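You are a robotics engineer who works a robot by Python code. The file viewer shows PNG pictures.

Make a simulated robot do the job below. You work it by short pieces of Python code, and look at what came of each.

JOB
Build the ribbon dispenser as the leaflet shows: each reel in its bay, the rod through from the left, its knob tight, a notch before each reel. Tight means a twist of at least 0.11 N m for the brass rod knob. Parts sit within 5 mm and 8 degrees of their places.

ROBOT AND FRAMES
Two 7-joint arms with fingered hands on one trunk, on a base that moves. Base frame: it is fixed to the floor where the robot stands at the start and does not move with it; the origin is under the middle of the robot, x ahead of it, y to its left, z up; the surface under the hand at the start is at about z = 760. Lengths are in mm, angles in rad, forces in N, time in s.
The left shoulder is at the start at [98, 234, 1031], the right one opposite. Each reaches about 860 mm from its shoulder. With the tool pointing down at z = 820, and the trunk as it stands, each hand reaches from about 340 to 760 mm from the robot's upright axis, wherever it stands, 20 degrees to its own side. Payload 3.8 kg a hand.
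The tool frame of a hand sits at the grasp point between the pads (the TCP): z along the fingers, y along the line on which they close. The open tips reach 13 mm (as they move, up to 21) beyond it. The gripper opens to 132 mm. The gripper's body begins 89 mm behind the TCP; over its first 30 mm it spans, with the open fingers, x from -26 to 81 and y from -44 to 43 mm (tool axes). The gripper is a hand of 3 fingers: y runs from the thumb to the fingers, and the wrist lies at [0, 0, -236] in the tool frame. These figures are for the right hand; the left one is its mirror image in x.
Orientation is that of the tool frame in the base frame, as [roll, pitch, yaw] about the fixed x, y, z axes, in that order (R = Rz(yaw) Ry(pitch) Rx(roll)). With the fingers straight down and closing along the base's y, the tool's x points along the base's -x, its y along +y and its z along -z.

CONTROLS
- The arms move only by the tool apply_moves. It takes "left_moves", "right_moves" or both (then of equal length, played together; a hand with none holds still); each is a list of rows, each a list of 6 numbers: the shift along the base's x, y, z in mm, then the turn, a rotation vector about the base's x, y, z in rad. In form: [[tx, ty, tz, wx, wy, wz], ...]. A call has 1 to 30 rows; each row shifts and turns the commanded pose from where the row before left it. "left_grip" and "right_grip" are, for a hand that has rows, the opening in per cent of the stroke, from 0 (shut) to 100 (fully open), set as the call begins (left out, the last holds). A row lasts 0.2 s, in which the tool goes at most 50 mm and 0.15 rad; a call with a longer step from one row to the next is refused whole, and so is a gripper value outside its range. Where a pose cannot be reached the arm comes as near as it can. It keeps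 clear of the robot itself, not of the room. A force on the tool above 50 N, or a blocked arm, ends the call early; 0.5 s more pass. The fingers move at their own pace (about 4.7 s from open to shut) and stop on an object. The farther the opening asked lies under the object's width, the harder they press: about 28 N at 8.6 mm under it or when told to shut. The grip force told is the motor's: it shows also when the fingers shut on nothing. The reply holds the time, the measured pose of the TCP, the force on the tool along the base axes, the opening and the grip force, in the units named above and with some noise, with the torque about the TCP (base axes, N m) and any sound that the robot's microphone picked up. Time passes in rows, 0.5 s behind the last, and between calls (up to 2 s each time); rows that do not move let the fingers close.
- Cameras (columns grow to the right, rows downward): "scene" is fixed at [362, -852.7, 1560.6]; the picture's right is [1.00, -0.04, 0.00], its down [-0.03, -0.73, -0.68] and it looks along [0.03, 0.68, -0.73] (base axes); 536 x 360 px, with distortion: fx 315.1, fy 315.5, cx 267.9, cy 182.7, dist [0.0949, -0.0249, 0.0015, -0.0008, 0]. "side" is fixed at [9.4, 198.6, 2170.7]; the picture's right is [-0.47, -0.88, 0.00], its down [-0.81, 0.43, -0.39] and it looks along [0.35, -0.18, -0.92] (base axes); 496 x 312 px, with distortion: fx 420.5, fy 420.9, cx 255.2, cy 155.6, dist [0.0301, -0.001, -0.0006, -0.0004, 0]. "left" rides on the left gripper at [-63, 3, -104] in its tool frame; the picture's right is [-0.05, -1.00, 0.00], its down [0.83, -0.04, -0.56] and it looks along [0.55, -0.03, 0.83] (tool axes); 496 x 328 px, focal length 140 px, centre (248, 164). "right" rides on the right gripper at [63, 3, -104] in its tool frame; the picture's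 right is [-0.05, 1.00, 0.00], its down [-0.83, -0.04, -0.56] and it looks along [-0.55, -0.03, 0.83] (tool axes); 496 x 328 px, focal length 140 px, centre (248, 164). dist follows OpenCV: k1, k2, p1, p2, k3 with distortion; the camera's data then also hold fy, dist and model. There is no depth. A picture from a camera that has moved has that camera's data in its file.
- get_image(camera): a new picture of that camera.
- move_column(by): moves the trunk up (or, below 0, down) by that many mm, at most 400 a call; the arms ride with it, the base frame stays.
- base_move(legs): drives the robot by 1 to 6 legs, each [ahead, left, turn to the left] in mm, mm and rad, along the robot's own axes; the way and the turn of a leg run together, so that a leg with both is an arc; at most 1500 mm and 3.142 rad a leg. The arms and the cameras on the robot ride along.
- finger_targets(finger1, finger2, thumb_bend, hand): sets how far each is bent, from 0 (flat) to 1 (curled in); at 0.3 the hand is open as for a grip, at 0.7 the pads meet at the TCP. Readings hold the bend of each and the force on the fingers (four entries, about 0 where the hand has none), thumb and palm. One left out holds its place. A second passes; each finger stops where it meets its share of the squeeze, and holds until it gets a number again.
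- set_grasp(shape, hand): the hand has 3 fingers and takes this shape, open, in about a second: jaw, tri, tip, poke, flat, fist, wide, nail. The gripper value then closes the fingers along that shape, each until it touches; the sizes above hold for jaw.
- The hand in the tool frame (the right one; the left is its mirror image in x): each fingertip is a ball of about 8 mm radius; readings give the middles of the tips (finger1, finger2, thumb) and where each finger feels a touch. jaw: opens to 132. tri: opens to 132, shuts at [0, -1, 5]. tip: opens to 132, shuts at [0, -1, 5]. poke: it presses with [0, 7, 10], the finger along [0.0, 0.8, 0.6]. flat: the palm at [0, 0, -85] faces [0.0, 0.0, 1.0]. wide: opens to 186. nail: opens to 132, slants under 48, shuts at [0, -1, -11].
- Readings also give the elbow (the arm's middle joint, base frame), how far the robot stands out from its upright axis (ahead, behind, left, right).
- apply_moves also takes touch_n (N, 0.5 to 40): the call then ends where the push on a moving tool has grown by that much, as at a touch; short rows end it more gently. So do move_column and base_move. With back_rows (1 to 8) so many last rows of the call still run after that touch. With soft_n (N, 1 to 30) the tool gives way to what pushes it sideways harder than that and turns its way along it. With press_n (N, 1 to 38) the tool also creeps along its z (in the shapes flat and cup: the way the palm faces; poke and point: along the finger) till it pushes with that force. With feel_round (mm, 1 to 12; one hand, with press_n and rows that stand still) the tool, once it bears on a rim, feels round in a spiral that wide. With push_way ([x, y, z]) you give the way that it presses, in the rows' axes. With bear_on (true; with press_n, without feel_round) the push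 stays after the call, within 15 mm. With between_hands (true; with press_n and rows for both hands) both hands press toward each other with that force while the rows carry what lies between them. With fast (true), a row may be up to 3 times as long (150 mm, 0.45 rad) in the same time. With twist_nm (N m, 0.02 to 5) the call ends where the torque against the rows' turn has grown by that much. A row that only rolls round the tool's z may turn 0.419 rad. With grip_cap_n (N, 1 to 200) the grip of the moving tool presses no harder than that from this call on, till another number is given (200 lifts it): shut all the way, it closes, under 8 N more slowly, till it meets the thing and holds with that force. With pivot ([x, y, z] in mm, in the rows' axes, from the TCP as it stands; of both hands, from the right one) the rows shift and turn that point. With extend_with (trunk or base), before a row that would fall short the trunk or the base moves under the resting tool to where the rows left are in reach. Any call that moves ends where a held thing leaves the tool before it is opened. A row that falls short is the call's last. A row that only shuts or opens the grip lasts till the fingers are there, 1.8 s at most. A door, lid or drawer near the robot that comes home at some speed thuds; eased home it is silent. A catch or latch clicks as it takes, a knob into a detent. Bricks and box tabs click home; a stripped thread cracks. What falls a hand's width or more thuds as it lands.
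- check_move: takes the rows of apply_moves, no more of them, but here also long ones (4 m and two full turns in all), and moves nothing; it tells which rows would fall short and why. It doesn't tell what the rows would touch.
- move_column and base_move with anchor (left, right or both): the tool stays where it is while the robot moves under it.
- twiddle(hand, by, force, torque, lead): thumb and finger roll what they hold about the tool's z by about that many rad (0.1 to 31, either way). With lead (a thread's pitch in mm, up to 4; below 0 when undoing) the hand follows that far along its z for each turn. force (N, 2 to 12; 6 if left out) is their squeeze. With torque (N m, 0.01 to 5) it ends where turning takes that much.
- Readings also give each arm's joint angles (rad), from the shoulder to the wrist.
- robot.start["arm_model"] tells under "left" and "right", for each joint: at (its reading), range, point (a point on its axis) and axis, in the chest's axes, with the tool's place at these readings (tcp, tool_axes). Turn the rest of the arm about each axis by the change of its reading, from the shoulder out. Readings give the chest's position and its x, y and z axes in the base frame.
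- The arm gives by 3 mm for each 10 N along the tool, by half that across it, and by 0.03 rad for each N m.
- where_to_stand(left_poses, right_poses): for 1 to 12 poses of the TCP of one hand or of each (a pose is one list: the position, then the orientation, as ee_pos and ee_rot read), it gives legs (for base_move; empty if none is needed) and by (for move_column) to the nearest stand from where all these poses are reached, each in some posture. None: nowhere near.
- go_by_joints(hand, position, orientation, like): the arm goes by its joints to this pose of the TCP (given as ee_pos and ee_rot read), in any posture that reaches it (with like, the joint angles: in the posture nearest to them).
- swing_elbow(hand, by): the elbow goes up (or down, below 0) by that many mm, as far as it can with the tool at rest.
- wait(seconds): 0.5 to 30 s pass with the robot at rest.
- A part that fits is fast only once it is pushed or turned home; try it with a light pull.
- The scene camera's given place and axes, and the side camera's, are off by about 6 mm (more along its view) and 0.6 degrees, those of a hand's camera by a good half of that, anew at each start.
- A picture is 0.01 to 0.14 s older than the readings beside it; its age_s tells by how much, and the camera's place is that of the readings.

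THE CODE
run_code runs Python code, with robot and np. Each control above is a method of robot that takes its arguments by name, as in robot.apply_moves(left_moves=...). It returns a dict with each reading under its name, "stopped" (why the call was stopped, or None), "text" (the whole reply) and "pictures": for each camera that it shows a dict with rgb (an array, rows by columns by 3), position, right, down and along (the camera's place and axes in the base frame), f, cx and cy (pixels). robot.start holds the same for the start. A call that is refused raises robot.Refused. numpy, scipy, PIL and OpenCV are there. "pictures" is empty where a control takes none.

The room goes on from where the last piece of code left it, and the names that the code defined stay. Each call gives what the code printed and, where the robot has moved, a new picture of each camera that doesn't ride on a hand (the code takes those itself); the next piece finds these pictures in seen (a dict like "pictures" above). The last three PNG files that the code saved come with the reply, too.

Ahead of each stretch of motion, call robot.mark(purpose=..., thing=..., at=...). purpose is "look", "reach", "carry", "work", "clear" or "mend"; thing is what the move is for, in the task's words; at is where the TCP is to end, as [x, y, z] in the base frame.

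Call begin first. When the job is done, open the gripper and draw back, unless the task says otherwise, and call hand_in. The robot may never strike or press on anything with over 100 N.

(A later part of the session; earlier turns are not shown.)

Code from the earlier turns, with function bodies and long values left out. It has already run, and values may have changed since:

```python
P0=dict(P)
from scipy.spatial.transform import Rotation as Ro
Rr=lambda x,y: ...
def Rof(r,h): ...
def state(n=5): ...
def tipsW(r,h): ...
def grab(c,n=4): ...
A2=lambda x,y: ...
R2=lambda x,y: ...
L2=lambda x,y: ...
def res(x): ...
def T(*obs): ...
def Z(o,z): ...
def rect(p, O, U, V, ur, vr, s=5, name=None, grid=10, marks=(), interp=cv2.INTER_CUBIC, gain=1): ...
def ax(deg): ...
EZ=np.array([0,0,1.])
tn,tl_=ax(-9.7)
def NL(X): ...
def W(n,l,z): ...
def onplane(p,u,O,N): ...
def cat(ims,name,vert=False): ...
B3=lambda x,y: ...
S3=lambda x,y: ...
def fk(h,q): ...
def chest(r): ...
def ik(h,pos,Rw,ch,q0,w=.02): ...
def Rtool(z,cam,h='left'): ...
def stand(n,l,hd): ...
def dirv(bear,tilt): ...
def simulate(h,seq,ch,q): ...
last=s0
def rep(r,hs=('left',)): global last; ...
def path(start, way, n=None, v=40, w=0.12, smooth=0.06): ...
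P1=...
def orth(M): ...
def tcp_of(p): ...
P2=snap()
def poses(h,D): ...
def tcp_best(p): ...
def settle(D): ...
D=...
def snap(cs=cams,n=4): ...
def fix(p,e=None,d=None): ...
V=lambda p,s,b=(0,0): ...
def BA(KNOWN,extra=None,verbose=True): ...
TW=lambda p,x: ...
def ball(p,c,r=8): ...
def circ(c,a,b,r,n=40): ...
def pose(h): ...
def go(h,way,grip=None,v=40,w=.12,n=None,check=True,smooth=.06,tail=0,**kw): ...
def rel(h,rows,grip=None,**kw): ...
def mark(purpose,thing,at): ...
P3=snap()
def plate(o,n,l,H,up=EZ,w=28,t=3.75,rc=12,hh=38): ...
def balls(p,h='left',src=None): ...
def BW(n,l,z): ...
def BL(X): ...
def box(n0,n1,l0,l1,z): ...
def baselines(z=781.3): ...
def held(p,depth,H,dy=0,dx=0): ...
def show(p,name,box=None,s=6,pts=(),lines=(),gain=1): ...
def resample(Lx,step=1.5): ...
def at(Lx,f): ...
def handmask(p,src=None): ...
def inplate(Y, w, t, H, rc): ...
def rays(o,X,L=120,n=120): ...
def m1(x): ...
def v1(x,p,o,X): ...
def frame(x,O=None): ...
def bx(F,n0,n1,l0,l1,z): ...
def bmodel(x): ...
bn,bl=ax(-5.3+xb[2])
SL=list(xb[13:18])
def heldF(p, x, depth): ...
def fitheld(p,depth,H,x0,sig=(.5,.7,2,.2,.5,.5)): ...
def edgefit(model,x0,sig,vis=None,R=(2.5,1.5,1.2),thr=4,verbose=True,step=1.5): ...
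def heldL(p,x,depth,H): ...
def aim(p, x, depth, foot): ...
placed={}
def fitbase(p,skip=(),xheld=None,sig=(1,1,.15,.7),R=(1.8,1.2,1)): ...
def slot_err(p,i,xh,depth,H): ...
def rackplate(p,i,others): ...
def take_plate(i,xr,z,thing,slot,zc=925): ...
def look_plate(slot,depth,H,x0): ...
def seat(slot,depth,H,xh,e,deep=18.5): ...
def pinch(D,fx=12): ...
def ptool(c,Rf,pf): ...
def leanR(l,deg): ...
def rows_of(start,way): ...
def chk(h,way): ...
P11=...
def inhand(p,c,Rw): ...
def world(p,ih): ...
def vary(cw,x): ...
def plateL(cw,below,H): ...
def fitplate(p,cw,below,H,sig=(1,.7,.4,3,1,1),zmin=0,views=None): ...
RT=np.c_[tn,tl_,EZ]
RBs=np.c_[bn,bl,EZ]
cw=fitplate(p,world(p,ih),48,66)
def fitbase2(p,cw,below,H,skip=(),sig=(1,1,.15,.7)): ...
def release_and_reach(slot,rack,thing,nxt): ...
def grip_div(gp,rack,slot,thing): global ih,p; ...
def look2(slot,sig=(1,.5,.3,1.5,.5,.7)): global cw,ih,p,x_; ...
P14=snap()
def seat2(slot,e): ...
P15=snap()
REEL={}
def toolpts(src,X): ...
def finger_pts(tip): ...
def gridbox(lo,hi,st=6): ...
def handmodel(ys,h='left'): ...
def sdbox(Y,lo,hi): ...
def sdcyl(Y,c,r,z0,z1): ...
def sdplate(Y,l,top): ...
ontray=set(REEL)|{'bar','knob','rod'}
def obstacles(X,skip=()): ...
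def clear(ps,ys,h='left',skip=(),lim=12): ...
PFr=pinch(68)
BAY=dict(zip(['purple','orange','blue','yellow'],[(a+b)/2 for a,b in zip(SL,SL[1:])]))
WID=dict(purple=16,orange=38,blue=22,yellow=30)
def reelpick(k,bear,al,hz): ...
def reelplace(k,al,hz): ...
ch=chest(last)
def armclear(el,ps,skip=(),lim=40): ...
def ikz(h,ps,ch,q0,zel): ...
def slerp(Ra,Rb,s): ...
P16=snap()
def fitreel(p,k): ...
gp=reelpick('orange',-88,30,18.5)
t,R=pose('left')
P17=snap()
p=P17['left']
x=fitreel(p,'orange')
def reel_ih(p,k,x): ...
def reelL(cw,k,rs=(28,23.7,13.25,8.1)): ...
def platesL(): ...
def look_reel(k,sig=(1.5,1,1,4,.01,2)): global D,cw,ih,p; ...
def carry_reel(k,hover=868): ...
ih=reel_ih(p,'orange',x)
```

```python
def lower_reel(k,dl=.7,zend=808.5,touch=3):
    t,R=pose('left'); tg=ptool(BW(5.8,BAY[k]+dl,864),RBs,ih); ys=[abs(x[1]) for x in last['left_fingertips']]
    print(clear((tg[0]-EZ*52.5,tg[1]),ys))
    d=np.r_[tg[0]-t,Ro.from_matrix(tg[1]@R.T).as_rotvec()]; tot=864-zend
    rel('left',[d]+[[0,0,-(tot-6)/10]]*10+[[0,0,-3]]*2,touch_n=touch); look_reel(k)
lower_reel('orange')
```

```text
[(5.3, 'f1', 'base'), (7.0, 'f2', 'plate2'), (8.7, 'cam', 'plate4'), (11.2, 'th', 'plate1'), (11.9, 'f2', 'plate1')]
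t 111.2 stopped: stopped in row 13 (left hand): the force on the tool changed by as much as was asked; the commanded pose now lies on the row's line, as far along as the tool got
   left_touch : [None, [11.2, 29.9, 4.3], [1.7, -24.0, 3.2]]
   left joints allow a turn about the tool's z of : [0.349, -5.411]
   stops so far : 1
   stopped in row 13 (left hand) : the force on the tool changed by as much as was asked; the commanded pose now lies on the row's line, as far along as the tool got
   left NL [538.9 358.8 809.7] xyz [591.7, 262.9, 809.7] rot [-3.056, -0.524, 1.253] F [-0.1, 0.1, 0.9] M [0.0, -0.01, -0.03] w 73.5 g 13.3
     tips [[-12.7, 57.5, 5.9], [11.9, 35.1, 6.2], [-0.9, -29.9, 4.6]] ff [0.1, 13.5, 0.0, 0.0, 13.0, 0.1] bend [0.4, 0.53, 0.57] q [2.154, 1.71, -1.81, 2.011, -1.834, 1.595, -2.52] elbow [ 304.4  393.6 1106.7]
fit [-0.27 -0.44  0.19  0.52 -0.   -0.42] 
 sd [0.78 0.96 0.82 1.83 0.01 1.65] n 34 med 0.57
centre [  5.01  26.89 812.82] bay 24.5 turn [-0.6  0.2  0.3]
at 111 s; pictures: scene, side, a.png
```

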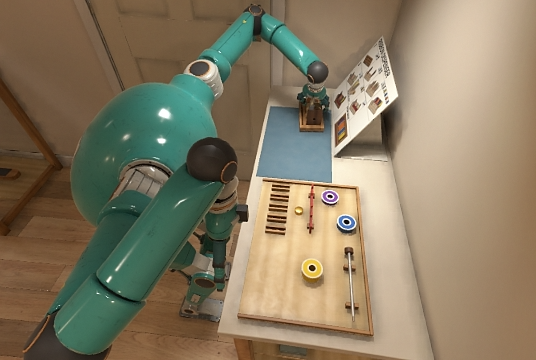

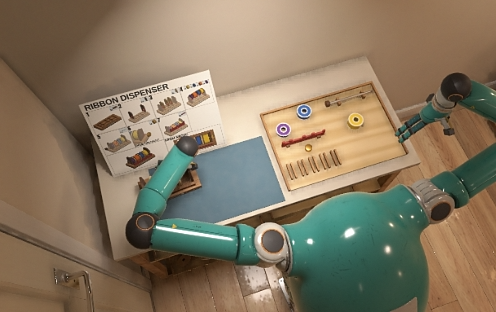

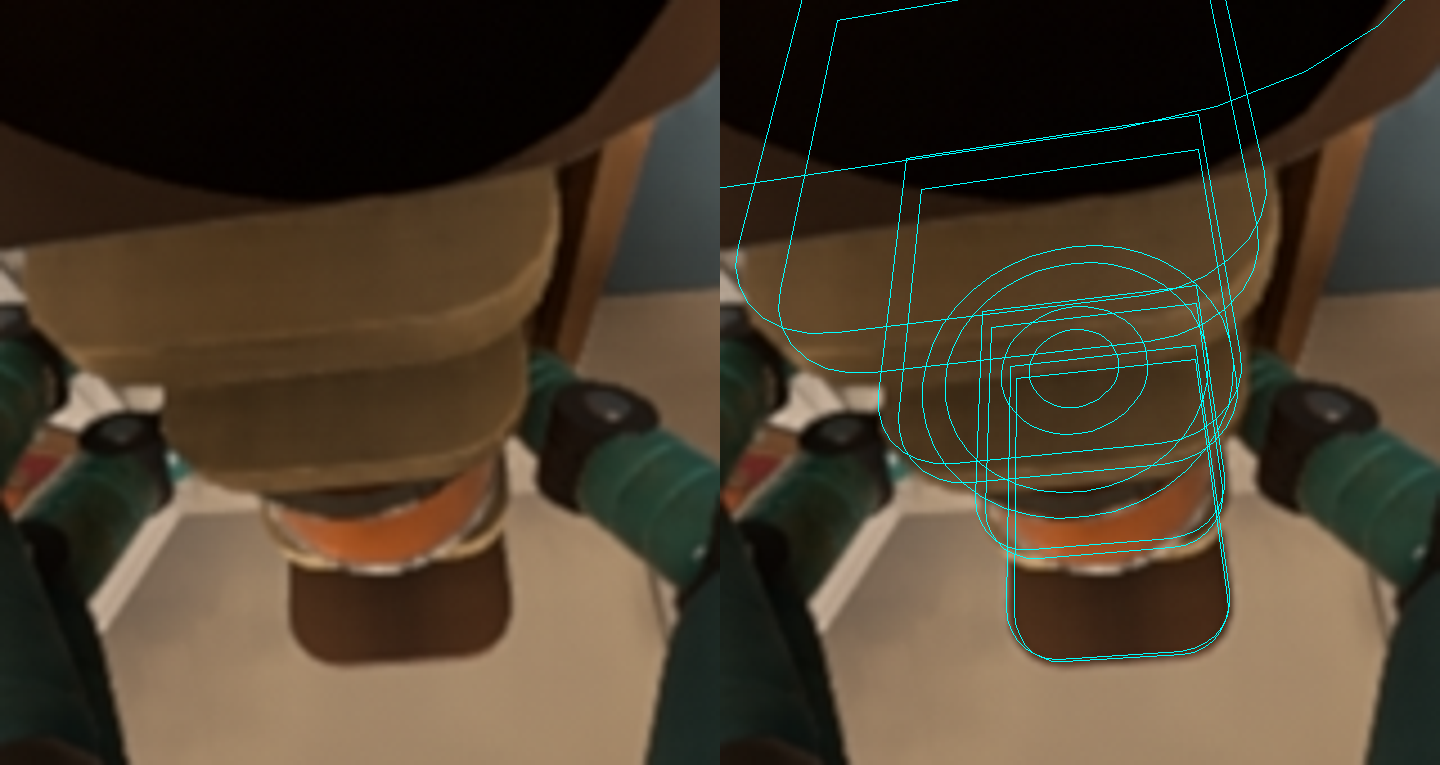

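```python
def release_reel(k,b=.495):
    t,R=pose('left'); mark('clear',k+' reel',t+EZ*80)
    rep(robot.finger_targets(finger2=b,thumb_bend=b,hand='left')); ontray.discard(k); return t,R
def reach_reel(t,R,k,bear,al,hz,up):
    gp=reelpick(k,bear,al,hz); mark('reach',k+' reel',gp[0]); g=NL(gp[0])
    go('left',[(t+EZ*80,R),(W((520+g[0])/2,(300+g[1])/2,905),slerp(R,gp[1],.35)),(gp[0]+EZ*85,gp[1]),(gp[0]+EZ*up,gp[1])],smooth=.03)
    print(armclear(np.array(last['left_elbow']),pose('left'))); return gp
t,R=release_reel('orange')
gp=reach_reel(t,R,'yellow',-66,30,15,36)
P18=snap(); p=P18['left']; x=fitreel(p,'yellow'); print(REEL['yellow'])
cat([show(P18['side'],None,(130,150,210,215),9),show(P18['scene'],None,(285,75,340,140),9)],'b.png');
```

```text
t 112.4 stopped: None
   left_mean force : [0.1, 0.28, 0.19]
   right_mean force : [-0.2, -0.34, 0.09]
   stops so far : 1
   left NL [538.9 359.  809.4] xyz [591.7, 263.1, 809.4] rot [-3.056, -0.524, 1.253] F [0.3, 0.3, -0.5] M [-0.02, -0.03, -0.01] w 87.3 g 0.0
     tips [[-12.7, 57.5, 5.9], [11.3, 42.7, 5.6], [-0.2, -44.2, 4.2]] ff [0.0, 0.1, 0.0, 0.1, 0.0, 0.0] bend [0.4, 0.49, 0.48] q [2.154, 1.71, -1.812, 2.011, -1.834, 1.595, -2.52] elbow [ 304.4  393.6 1106.7]
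t 117.5 stopped: None
   left joints allow a turn about the tool's z of : [2.967, -5.061]
   stops so far : 1
   left NL [ 561.2 -375.7  823.5] xyz [489.9, -464.9, 823.5] rot [2.836, 1.019, 1.472] F [-0.3, -0.3, -0.3] M [-0.04, 0.0, 0.01] w 86.9 g 0.1
     tips [[-12.7, 57.5, 5.9], [11.3, 42.7, 5.6], [-0.2, -44.2, 4.2]] ff [0.0, 0.0, 0.0, 0.0, 0.0, 0.0] bend [0.4, 0.49, 0.48] q [1.894, 0.478, -1.395, 1.84, -2.609, 0.733, -0.731] elbow [500.9 108.  970.9]
[]
fit [ 564.03 -374.98  798.2 ] 
 sd [0.05 0.06 0.15] n 308 med 0.27
[ 563.518 -374.95   798.223   28.077   23.748   13.176    8.58 ]
at 118 s; pictures: scene, side, a.png, b.png
```

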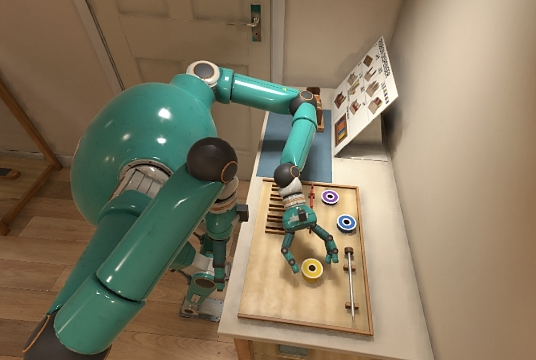

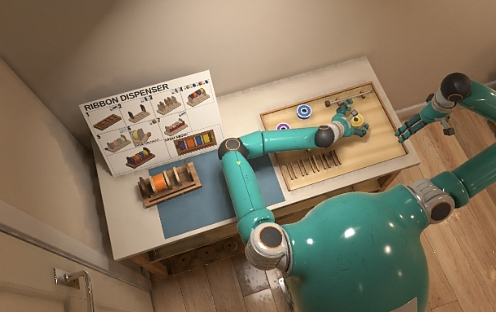

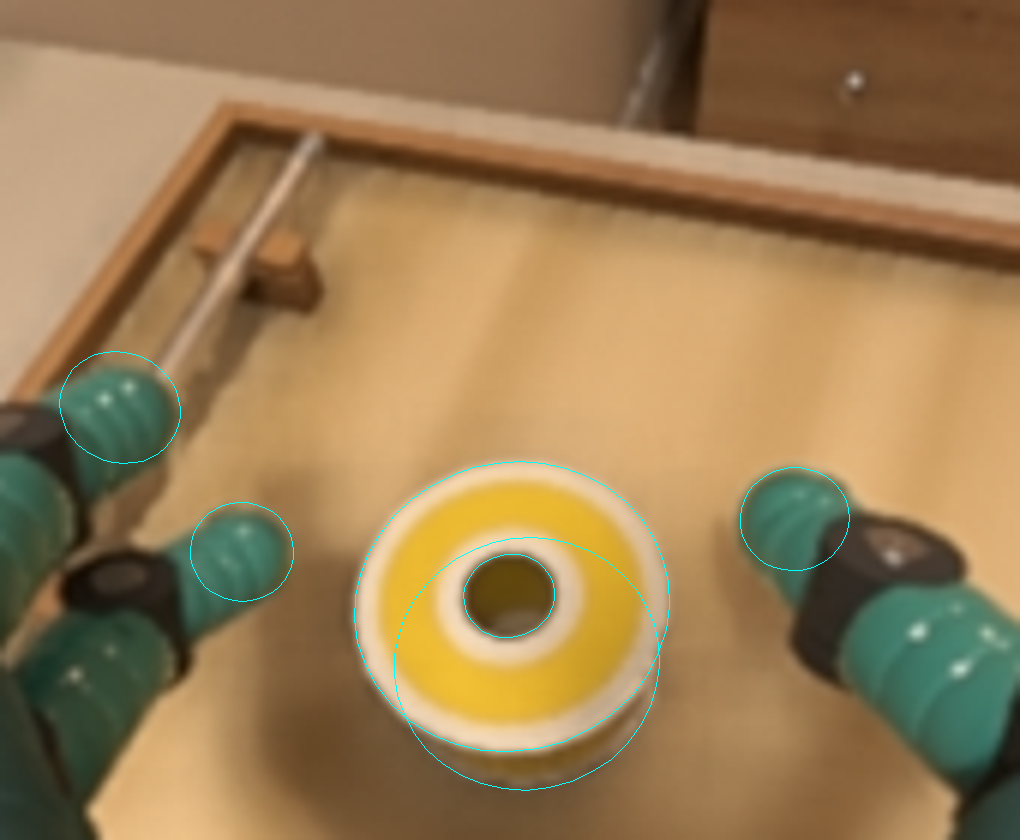

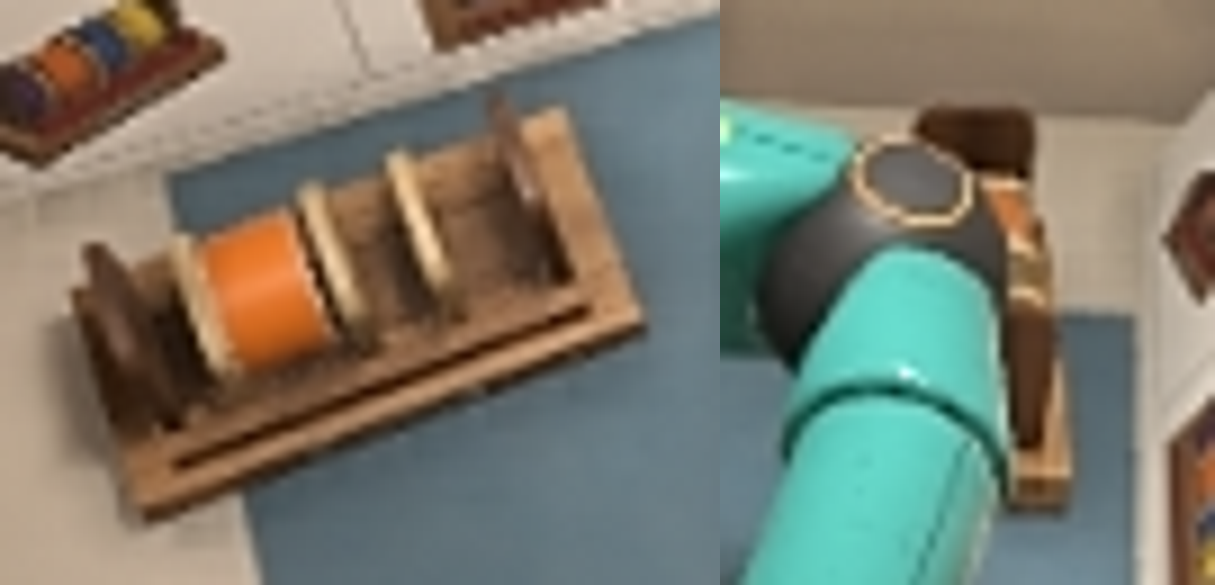

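```python
PFr=(np.array([6,.8,5.8]),PFr[1])
def grip_reel(k,x,bear,al,hz,off=np.zeros(3),**kw):
    global p,ih
    REEL[k][:2]=(REEL[k][:2]+2*x[:2])/3; gp=reelpick(k,bear,al,hz)
    go('left',[(gp[0]+off,gp[1])],v=15,**kw); t,R=pose('left'); print('err',NL(gp[0]+off-t))
    assert np.linalg.norm(gp[0]+off-t)<3.5
    rep(robot.finger_targets(finger2=.575,thumb_bend=.57,hand='left'))
    assert last['left_finger forces'][4]>6
    p=snap(['left'])['left']; x=fitreel(p,k); ih=reel_ih(p,k,x); print(ih[0])
grip_reel('yellow',x,-66,30,15)
assert abs(ih[0][2]-5)<6
carry_reel('yellow',888); look_reel('yellow')
```

```text
t 118.8 stopped: None
   left joints allow a turn about the tool's z of : [2.793, -5.061]
   stops so far : 1
   left NL [ 562.2 -371.8  790.6] xyz [491.5, -461.2, 790.6] rot [2.84, 1.018, 1.483] F [0.6, 0.1, -0.1] M [0.01, 0.0, 0.02] w 86.9 g 0.0
     tips [[-12.7, 57.5, 5.9], [11.3, 42.7, 5.6], [-0.2, -44.2, 4.2]] ff [0.0, 0.0, 0.1, 0.0, 0.0, 0.0] bend [0.4, 0.49, 0.48] q [1.815, 0.463, -1.408, 1.817, -2.693, 0.719, -0.731] elbow [496.5 109.5 940.1]
err [-0.9 -1.  -1.2]
t 120.0 stopped: None
   left_mean force : [0.01, 0.07, 0.12]
   left_touch : [None, [11.4, 27.9, 6.4], [1.0, -26.4, 5.6]]
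   right_mean force : [-0.12, 0.21, -0.03]
   stops so far : 1
   left NL [ 562.3 -371.9  790.9] xyz [491.6, -461.3, 790.9] rot [2.835, 1.017, 1.481] F [-0.5, 0.1, -0.2] M [0.03, -0.05, -0.03] w 76.3 g 11.0
     tips [[-12.7, 57.5, 5.9], [11.9, 32.9, 6.1], [-0.3, -32.6, 4.1]] ff [0.0, 11.1, 0.0, 0.0, 11.2, 0.0] bend [0.4, 0.55, 0.56] q [1.815, 0.463, -1.408, 1.817, -2.691, 0.719, -0.73] elbow [498.9 109.2 943. ]
fit [ 564.2  -374.96  798.52] 
 sd [0.05 0.06 0.1 ] n 269 med 0.28
[ 5.404 -0.002  6.303]
t 125.4 stopped: None
   left_touch : [None, [11.5, 28.5, 5.1], [0.4, -25.8, 3.9]]
   left joints allow a turn about the tool's z of : [0.524, -5.236]
   stops so far : 1
   left NL [550.9 275.2 889.6] xyz [589.4, 178.4, 889.6] rot [-3.058, -0.517, 1.273] F [0.6, 0.8, -0.3] M [0.01, -0.01, 0.04] w 76.0 g 12.7
     tips [[-12.7, 57.5, 5.9], [11.9, 32.9, 6.1], [-0.3, -32.6, 4.1]] ff [0.0, 12.0, 0.0, 0.0, 12.0, 0.1] bend [0.4, 0.55, 0.56] q [2.346, 1.56, -1.726, 2.025, -1.621, 1.829, -2.386] elbow [ 345.   365.3 1133.4]
fit [ 0.27 -0.1  -0.07 -0.23 -0.    0.72] 
 sd [0.06 0.21 0.18 0.28 0.01 0.25] n 265 med 0.3
centre [  8.11 -54.56 886.98] bay -57.0 turn [ 0.4  0.2 -0.6]
at 125 s; pictures: scene, side, a.png
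```

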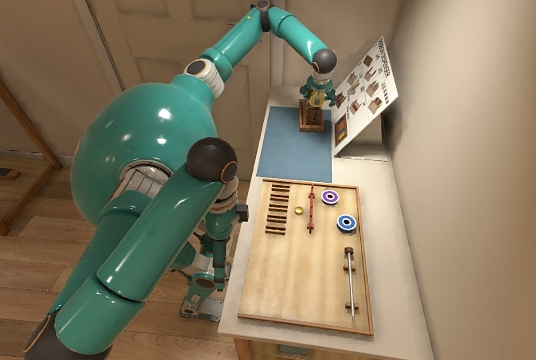

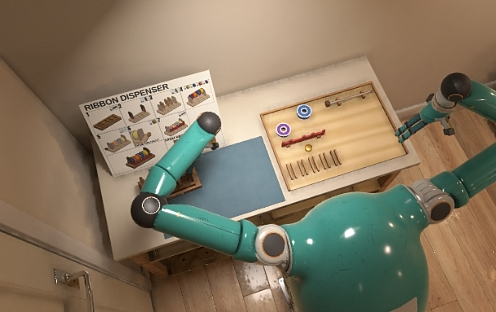

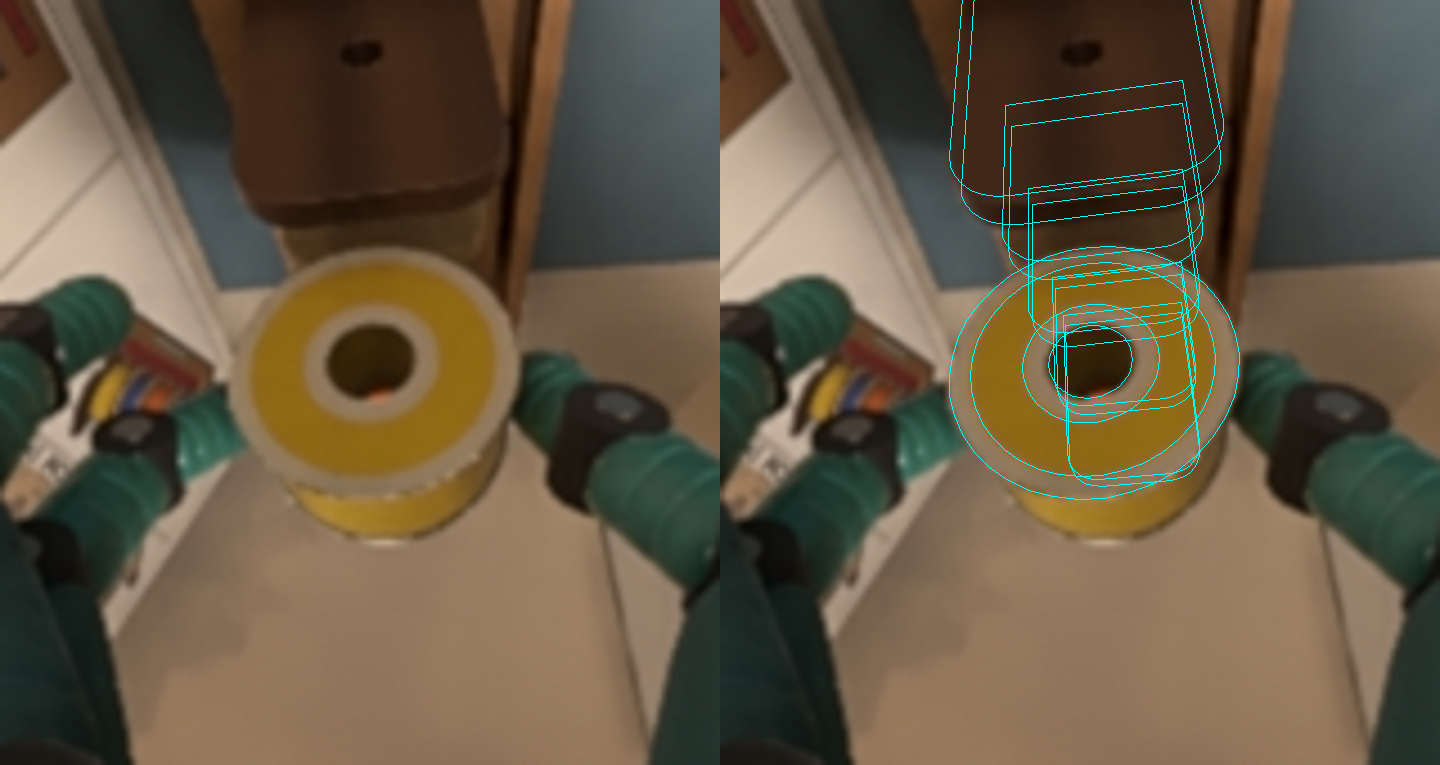

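```python
def lower_reel(k,dl=.7,zend=807.5,touch=3,gain=.65):
    t,R=pose('left'); z0=cw[0][2]-2; tg=ptool(BW(5.8,BAY[k]+dl,z0),RBs,ih); ys=[abs(x[1]) for x in last['left_fingertips']]
    print(clear((tg[0]-EZ*(z0-811.5),tg[1]),ys))
    d=np.r_[tg[0]-t,Ro.from_matrix(tg[1]@R.T).as_rotvec()]*gain; tot=z0-zend; n=int(np.ceil((tot-9)/5))
    rel('left',[d]+[[0,0,-(tot-9)/n]]*n+[[0,0,-3]]*3,touch_n=touch); t,R=pose('left'); print('centre',BL(t+R@ih[0])); return BL(t+R@ih[0])
c=lower_reel('yellow')
ps=reelpick('purple',-98,26,10); print(clear(ps,[57,40,40],skip=['purple']),clear(reelplace('purple',26,10),[57,33,33]))
for zel in(860,890,920,950):
    q,el=ikz('left',ps,ch,np.array([1.6,.7,-1.2,1.8,-1.6,.6,-1.7]),zel); print('      ',q.round(2),NL(el),armclear(el,ps))
```

```text
[(4.5, 'f2', 'plate4'), (7.7, 'th', 'plate4'), (9.8, 'th', 'plate3'), (10.0, 'f2', 'plate3'), (11.3, 'f1', 'base')]
t 129.8 stopped: stopped in row 18 (left hand): the force on the tool changed by as much as was asked; the commanded pose now lies on the row's line, as far along as the tool got
   left_touch : [None, [11.4, 28.2, 5.3], [1.9, -26.0, 4.0]]
   left joints allow a turn about the tool's z of : [0.698, -5.236]
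   stops so far : 1
   stopped in row 18 (left hand) : the force on the tool changed by as much as was asked; the commanded pose now lies on the row's line, as far along as the tool got
   left NL [547.5 273.  815.5] xyz [585.7, 176.8, 815.5] rot [-3.055, -0.528, 1.263] F [0.5, -0.2, 1.4] M [-0.02, -0.01, -0.01] w 75.6 g 12.5
     tips [[-12.7, 57.5, 5.9], [11.9, 32.9, 6.1], [0.3, -31.2, 4.3]] ff [0.1, 12.2, 0.0, 0.0, 12.1, 0.1] bend [0.4, 0.55, 0.56] q [2.208, 1.513, -1.801, 2.063, -1.735, 1.677, -2.285] elbow [ 360.   364.5 1113.5]
centre [  3.95 -56.2  811.94]
[(1.6, 'th', 'tray'), (2.3, 'th', 'bar'), (3.8, 'f2', 'tray'), (7.7, 'th', 'rimL'), (8.6, 'th', 'table'), (10.8, 'f2', 'table')] [(0.0, 'f2', 'plate1'), (1.9, 'th', 'plate1'), (5.8, 'f2', 'plate0'), (6.5, 'th', 'plate0')]
       [ 1.25  0.86 -0.63  1.58 -1.13  1.11 -2.89] [402.3 281.8 860. ] [(9, 'plate4'), (17, 'leaflet')]
       [ 1.34  0.95 -0.8   1.59 -0.98  1.   -2.96] [410.9 294.7 890. ] [(11, 'plate4'), (17, 'leaflet')]
       [ 1.44  1.02 -0.98  1.59 -0.83  0.9  -3.05] [419.6 302.  920. ] [(17, 'leaflet'), (20, 'plate4')]
       [ 1.56  1.07 -1.18  1.6  -0.66  0.83 -3.16] [428.3 304.4 950. ] [(17, 'leaflet'), (33, 'plate4')]
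at 130 s; pictures: scene, side
```

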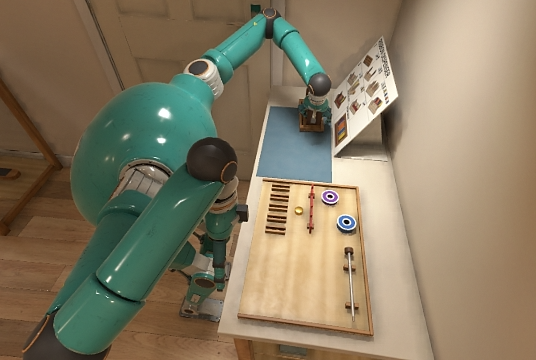

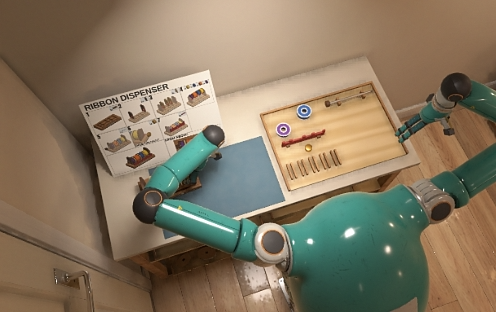

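```python
def barprof(x):  # x: half length, top, notch floor, 8 notch edges (from the left), heights over the foot
    hl,H,h=x[:3]; e=x[3:11]; pts=[(hl,0),(hl,H)]
    for a,b in zip(e[::2],e[1::2]): pts+=[(a,H),(a,h),(b,h),(b,H)]
    return np.array(pts+[(-hl,H),(-hl,0),(hl,0)])
def barL(cw,x):
    c,R=cw; pr=barprof(x); return [c+s*x[11]*R[:,0]+pr[:,:1]*R[:,1]+pr[:,1:]*R[:,2] for s in(-1,1)]
def inbar(Y,x,m=-.2):
    ins=(abs(Y[...,0])<x[11]+m)&(abs(Y[...,1])<x[0]+m)&(Y[...,2]>-m)&(Y[...,2]<x[1]+m)
    for a,b in zip(x[3:11:2],x[4:11:2]): ins&=~((Y[...,1]<a-m)&(Y[...,1]>b+m)&(Y[...,2]>x[2]+m))
    return ins
e0=sum([[BAY[k]+WID[k]/2+1.5,BAY[k]-WID[k]/2-1.5] for k in BAY],[])
vb=[P2['left'],P14['left'],P11['left'],P15['left'],P1['right'],P0['right'],P3['left']]
cwb=lambda x:vary((W(x[12],x[13],767),RT),np.r_[0,0,0,0,0,x[14]])
xbar=edgefit(lambda x:[(q,Lx) for q in vb for Lx in barL(cwb(x),x)],[82,39,29]+e0+[2.5,556.5,-172,0],[2,3,3]+[2]*8+[.5,2,2,.5],lambda x,p_,o,X:~inbar((rays(o,X)-cwb(x)[0])@cwb(x)[1],x).any(1))
cat([show(P2['left'],None,(245,0,395,50),10,lines=barL(cwb(xbar),xbar)),cat([show(P14['left'],None,(90,40,190,150),6,lines=barL(cwb(xbar),xbar)),show(P1['right'],None,(245,170,315,200),12,lines=barL(cwb(xbar),xbar))],None)],'a.png',True)
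for b,al,offn in[(-94,29,4),(-90,29,7),(-92,29,6)]:
    ps=reelpick('purple',b,al,10); ps=(ps[0]+offn*tn+2*tl_,ps[1]); print(b,al,offn,clear(ps,[57,40-offn,39+offn],skip=['purple']))
    for zel in(890,920,950,980):
        q,el=ikz('left',ps,ch,np.array([1.6,.7,-1.2,1.8,-1.6,.6,-1.7]),zel); print('      ',q.round(2),NL(el),armclear(el,ps))
pp=reelplace('purple',29,10); print(clear((pp[0]+2*EZ+1*bl,pp[1]),[57,33,32]))
```

```text
fit [  82.73   36.29   24.11   72.5    53.57   44.02    2.84  -10.03  -31.36  -42.68  -82.75    2.94  557.95 -168.24   -0.07] 
 sd [0.06 0.08 0.05 0.2  0.29 0.15 0.26 0.15 0.21 0.18 0.09 0.01 0.02 0.06 0.02] n 2360 med 0.49
-94 29 4 [(1.3, 'th', 'tray'), (2.4, 'th', 'bar'), (3.2, 'f2', 'tray'), (8.3, 'th', 'table'), (10.2, 'f2', 'table'), (10.3, 'th', 'rimL')]
       [ 1.32  0.96 -0.77  1.66 -1.11  0.96 -2.82] [406.7 299.7 890. ] [(17, 'plate4'), (32, 'leaflet')]
       [ 1.42  1.03 -0.94  1.66 -0.96  0.86 -2.89] [414.8 307.6 920. ] [(26, 'plate4'), (32, 'leaflet')]
       [ 1.53  1.09 -1.13  1.66 -0.81  0.77 -2.99] [423.  310.7 950. ] [(32, 'leaflet'), (38, 'plate4')]
       [ 1.67  1.12 -1.33  1.67 -0.62  0.69 -3.12] [431.3 309.2 980. ] [(32, 'leaflet')]
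-90 29 7 [(0.8, 'th', 'tray'), (1.0, 'th', 'bar'), (2.7, 'f2', 'tray'), (7.8, 'th', 'table'), (9.7, 'f2', 'table'), (11.6, 'th', 'rimL')]
       [ 1.3   0.98 -0.77  1.71 -1.16  0.88 -2.73] [401.  306.2 890. ] [(19, 'plate4')]
       [ 1.4   1.05 -0.94  1.71 -1.02  0.78 -2.81] [409.3 313.8 920. ] [(27, 'plate4')]
       [ 1.52  1.11 -1.12  1.72 -0.86  0.69 -2.91] [417.7 316.7 950. ] [(39, 'plate4')]
       [ 1.65  1.14 -1.32  1.72 -0.67  0.61 -3.04] [426.2 315.2 980. ] []
-92 29 6 [(0.9, 'th', 'tray'), (1.9, 'th', 'bar'), (2.9, 'f2', 'tray'), (7.9, 'th', 'table'), (9.9, 'f2', 'table'), (10.9, 'th', 'rimL')]
       [ 1.31  0.97 -0.77  1.68 -1.13  0.92 -2.78] [404.  302.8 890. ] [(18, 'plate4'), (37, 'leaflet')]
       [ 1.41  1.04 -0.94  1.68 -0.99  0.82 -2.85] [412.3 310.5 920. ] [(26, 'plate4'), (37, 'leaflet')]
       [ 1.53  1.1  -1.13  1.69 -0.83  0.73 -2.95] [420.6 313.5 950. ] [(37, 'leaflet'), (38, 'plate4')]
       [ 1.66  1.13 -1.33  1.69 -0.64  0.65 -3.08] [428.9 312.1 980. ] [(37, 'leaflet')]
[(0.4, 'f2', 'plate1'), (1.6, 'th', 'plate1'), (4.9, 'f2', 'plate0'), (5.4, 'th', 'plate0'), (8.5, 'cam', 'plate4')]
at 130 s; pictures: a.png
```

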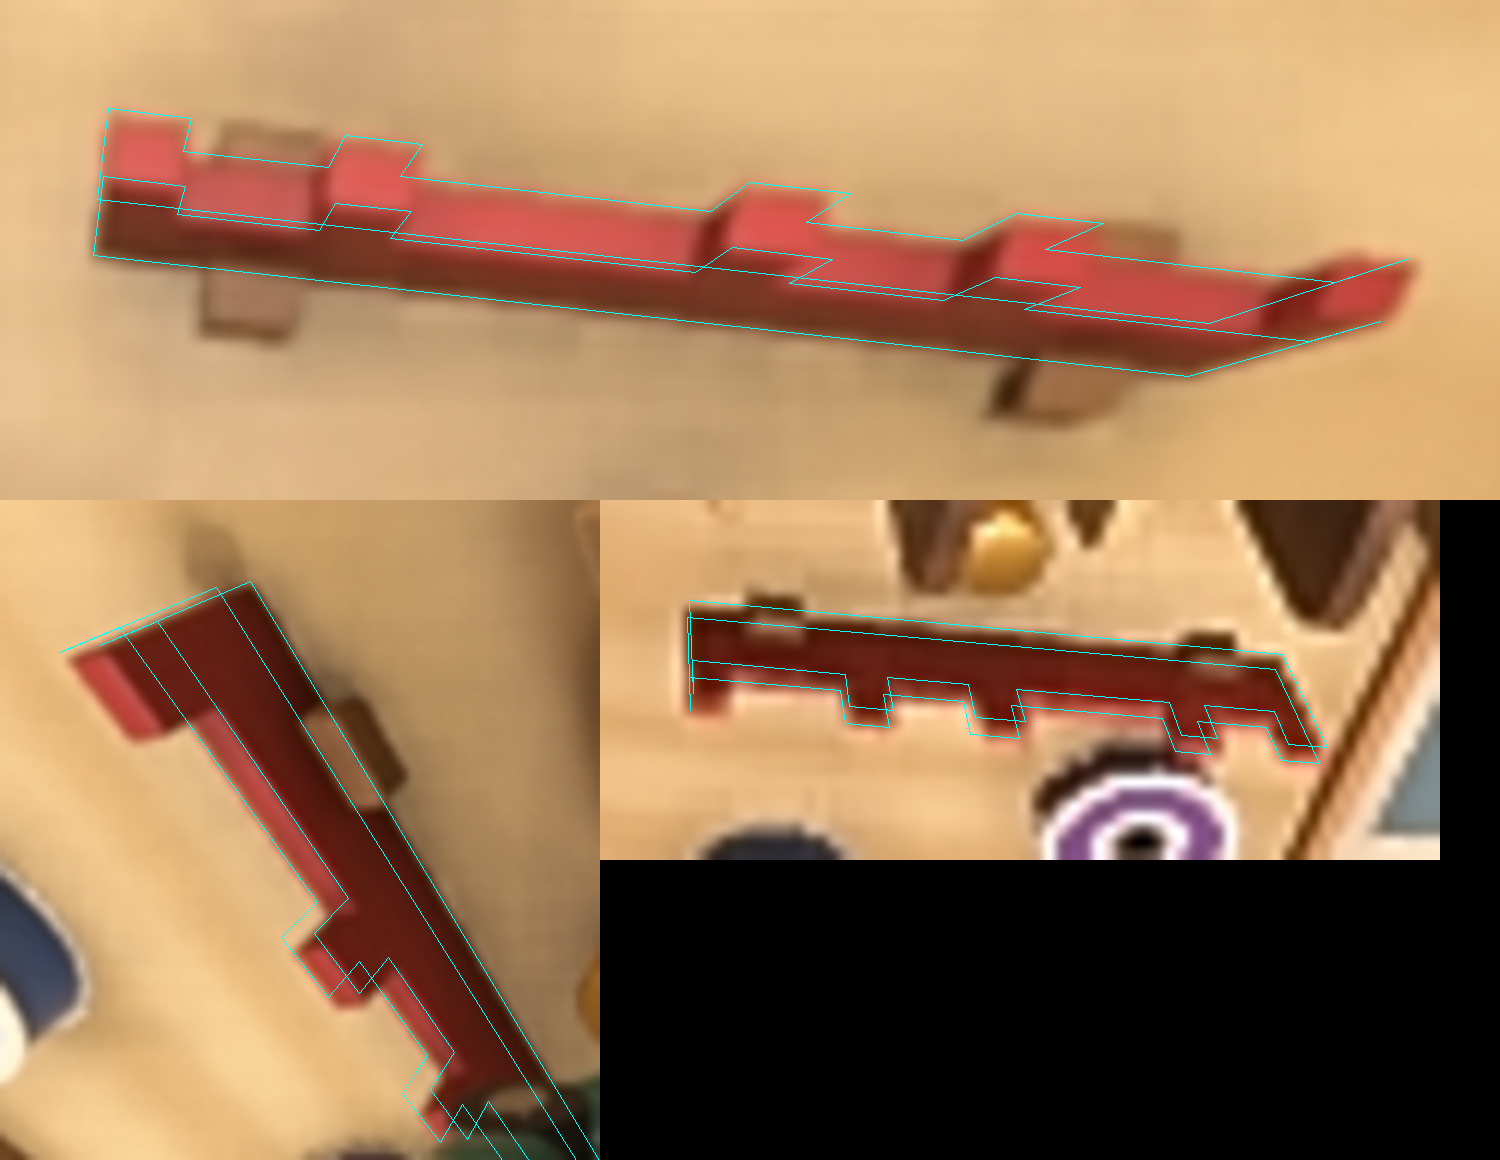

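```python
t,R=release_reel('yellow',.5)
k='purple'; offp=5*tn+1*tl_; gp=reelpick(k,-95,29,10.3); gp=(gp[0]+offp,gp[1]); mark('reach','purple reel',gp[0])
go('left',[(t+EZ*85,R),(W(580,40,905),slerp(R,gp[1],.3)),(gp[0]+EZ*90,gp[1]),(gp[0]+EZ*36,gp[1])],smooth=.03)
print(armclear(np.array(last['left_elbow']),pose('left'),lim=80))
P19=snap(); p=P19['left']; x=fitreel(p,k); print(REEL[k])
show(p,'b.png',(150,50,400,260),5,lines=barL(cwb(xbar),xbar));
```

```text
t 130.6 stopped: None
   left_mean force : [0.35, 0.06, 0.42]
   right_mean force : [0.0, 0.04, -0.08]
   stops so far : 1
   left NL [547.5 273.1 815.1] xyz [585.7, 176.9, 815.1] rot [-3.055, -0.527, 1.263] F [0.1, -0.3, -0.8] M [-0.01, 0.0, -0.02] w 87.7 g 0.0
     tips [[-12.7, 57.5, 5.9], [12.1, 42.9, 4.7], [-0.3, -44.5, 4.0]] ff [0.0, 0.0, 0.1, 0.1, 0.1, 0.0] bend [0.4, 0.49, 0.47] q [2.206, 1.513, -1.801, 2.061, -1.735, 1.677, -2.285] elbow [ 360.   364.5 1113.5]
t 135.2 stopped: None
   left joints allow a turn about the tool's z of : [0.175, -6.283]
   stops so far : 1
   left NL [ 619.2 -109.6  821.3] xyz [591.9, -212.4, 821.3] rot [2.82, 1.035, 0.959] F [0.6, 0.6, -0.6] M [-0.01, -0.04, 0.0] w 85.9 g 0.1
     tips [[-12.7, 57.5, 5.9], [12.2, 40.9, 4.1], [-0.7, -42.8, 4.1]] ff [0.1, 0.0, 0.0, 0.1, 0.0, 0.0] bend [0.4, 0.5, 0.49] q [1.527, 1.073, -1.011, 1.669, -0.878, 0.86, -2.885] elbow [426.3 312.4 953.1]
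[(45, 'leaflet'), (53, 'plate4')]
fit [ 615.04 -110.94  783.59] 
 sd [0.04 0.08 0.16] n 308 med 0.26
[ 614.874 -111.921  783.536   28.095   23.499    7.997    7.976]
at 135 s; pictures: scene, side, a.png, b.png
```

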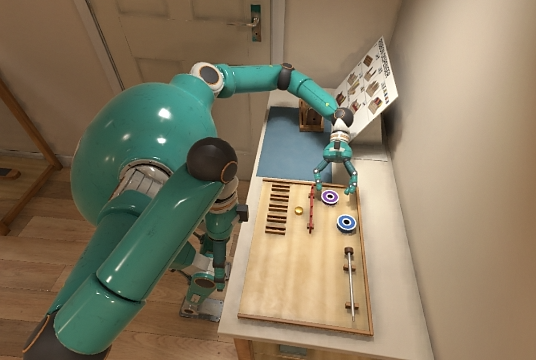

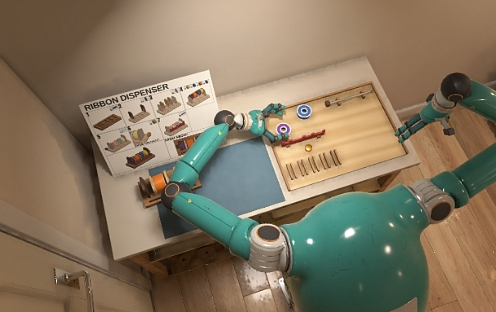

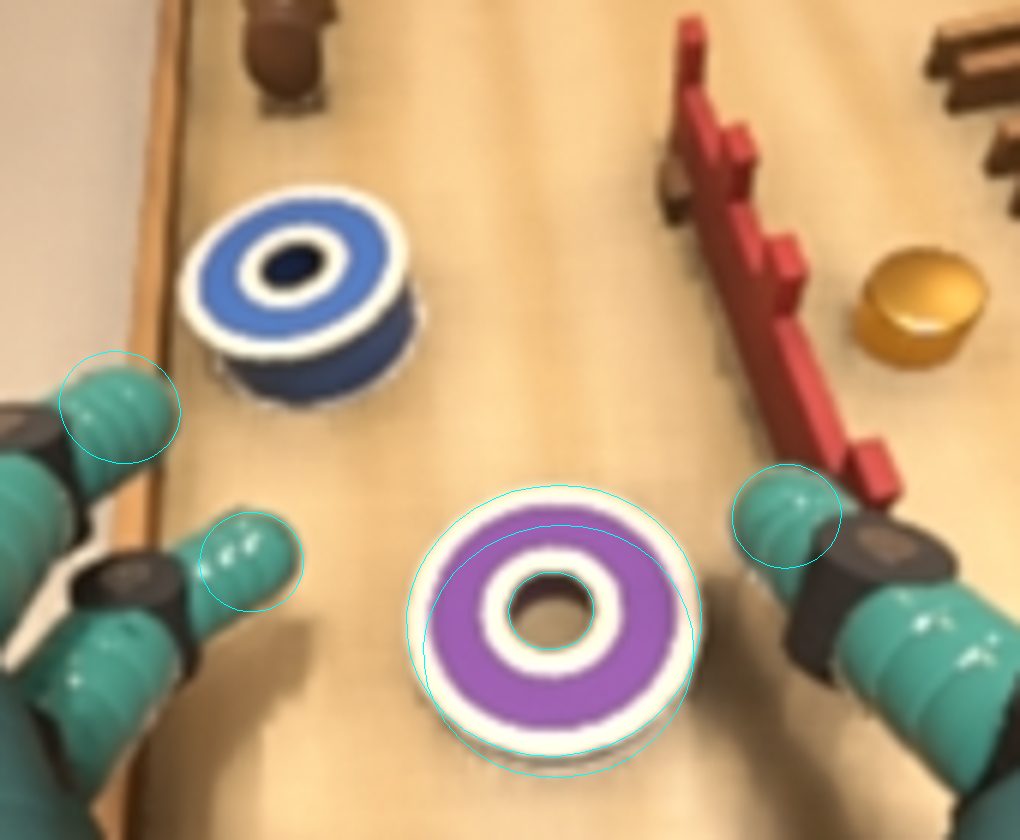

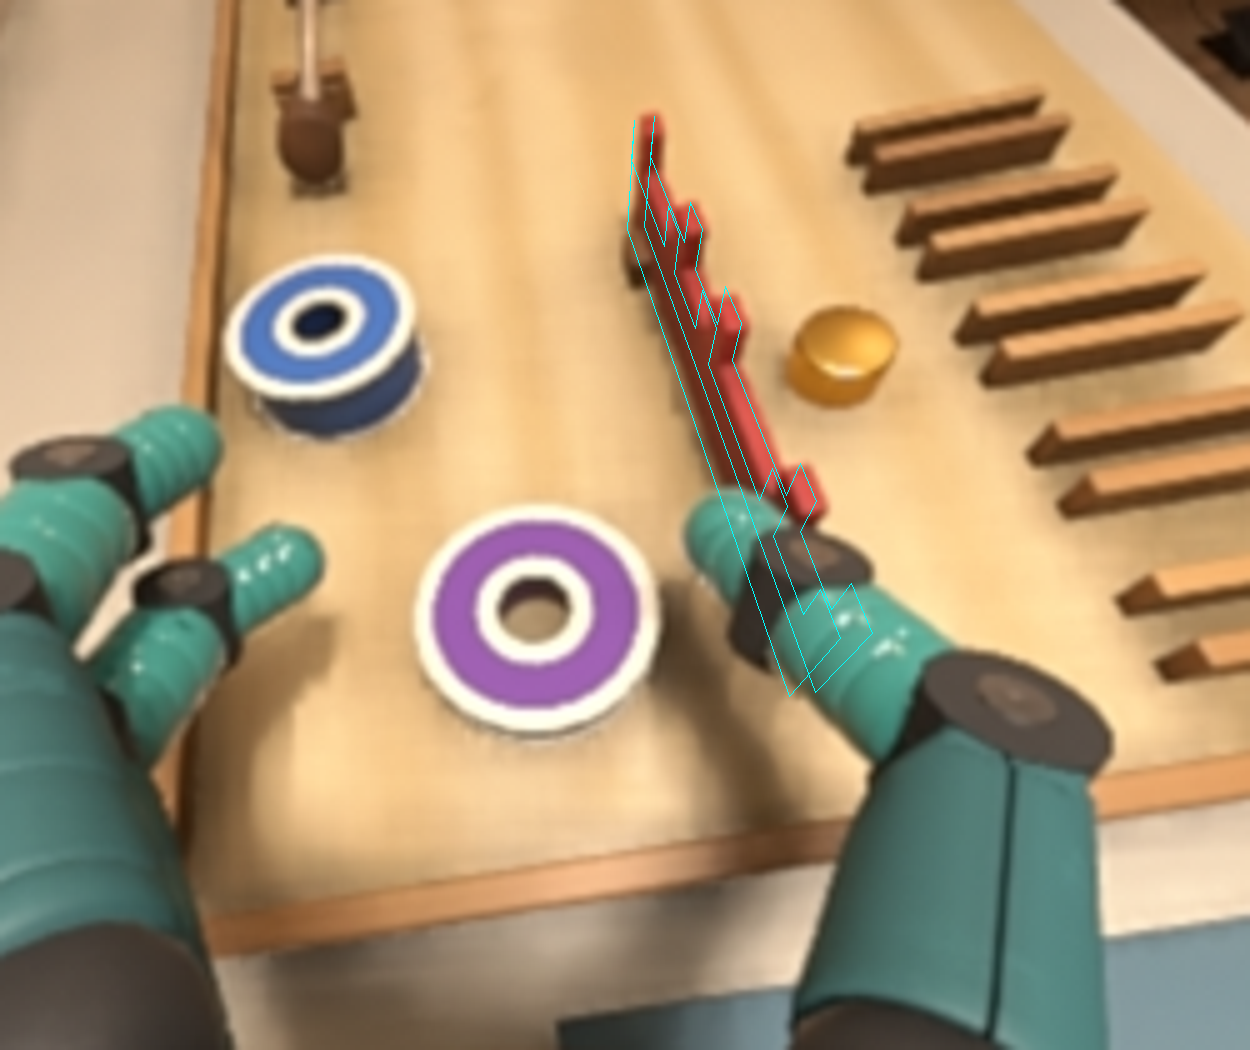

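```python
grip_reel('purple',x,-95,29,10,off=4.5*tn+1*tl_,v=5,touch_n=3)
print(armclear(np.array(last['left_elbow']),pose('left'),lim=80),[NL(TW(p,a)) for a in last['left_fingertips']])
```

```text
Traceback (most recent call last):
  File "code50", line 2, in <module>
    grip_reel('purple',x,-95,29,10,off=4.5*tn+1*tl_,v=5,touch_n=3)
    ~~~~~~~~~^^^^^^^^^^^^^^^^^^^^^^^^^^^^^^^^^^^^^^^^^^^^^^^^^^^^^
  File "code46", line 6, in grip_reel
    go('left',[(gp[0]+off,gp[1])],v=15,**kw); t,R=pose('left'); print('err',NL(gp[0]+off-t))
    ~~^^^^^^^^^^^^^^^^^^^^^^^^^^^^^^^^^^^^^^
TypeError: go() got multiple values for keyword argument 'v'
at 135 s; pictures: none, as the robot has not moved
```

```python
grip_reel('purple',x,-95,29,10,off=4.5*tn+1*tl_,n=9,touch_n=3)
print(armclear(np.array(last['left_elbow']),pose('left'),lim=80),[NL(TW(p,a)) for a in last['left_fingertips']])
```

```text
t 137.4 stopped: None
   left_touch : [None, None, [-0.7, -49.5, 2.7]]
   left joints allow a turn about the tool's z of : [0.175, -6.283]
   stops so far : 1
   left NL [ 618.9 -106.5  786.2] xyz [592.1, -209.3, 786.2] rot [2.822, 1.035, 0.959] F [-0.2, 0.7, 0.9] M [-0.01, -0.01, -0.05] w 84.7 g 0.4
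     tips [[-12.7, 57.5, 5.9], [12.2, 40.9, 4.1], [0.1, -41.8, 4.3]] ff [0.1, 0.0, 0.1, 0.0, 0.7, 0.0] bend [0.4, 0.5, 0.5] q [1.431, 1.025, -0.96, 1.634, -0.939, 0.876, -2.925] elbow [416.7 302.6 926.6]
err [-0.1 -0.7 -1.4]
t 138.6 stopped: None
   left_mean force : [0.51, 0.05, 0.15]
   left_touch : [None, [9.2, 27.3, 6.0], [0.6, -28.0, 5.5]]
   right_mean force : [0.11, -0.08, -0.05]
   stops so far : 1
   left NL [ 618.6 -106.6  786. ] xyz [591.8, -209.3, 786.0] rot [2.822, 1.034, 0.96] F [-0.3, -0.3, 0.3] M [-0.01, 0.04, 0.01] w 77.3 g 6.8
     tips [[-12.7, 57.5, 5.9], [12.4, 32.5, 5.9], [0.3, -34.1, 4.7]] ff [0.0, 6.9, 0.0, 0.0, 6.7, 0.0] bend [0.4, 0.55, 0.56] q [1.431, 1.026, -0.96, 1.635, -0.939, 0.876, -2.923] elbow [419.6 303.9 922.4]
fit [ 617.23 -111.82  783.79] 
 sd [0.03 0.08 0.12] n 279 med 0.29
[ 6.589 -1.244  9.278]
[(27, 'plate4'), (29, 'leaflet'), (59, 'plate3'), (76, 'plate2')] [array([ 670.5, -127.2,  803.4]), array([ 651.6, -111.6,  777.8]), array([ 584.2, -105.5,  778.2])]
at 139 s; pictures: scene, side, a.png
```

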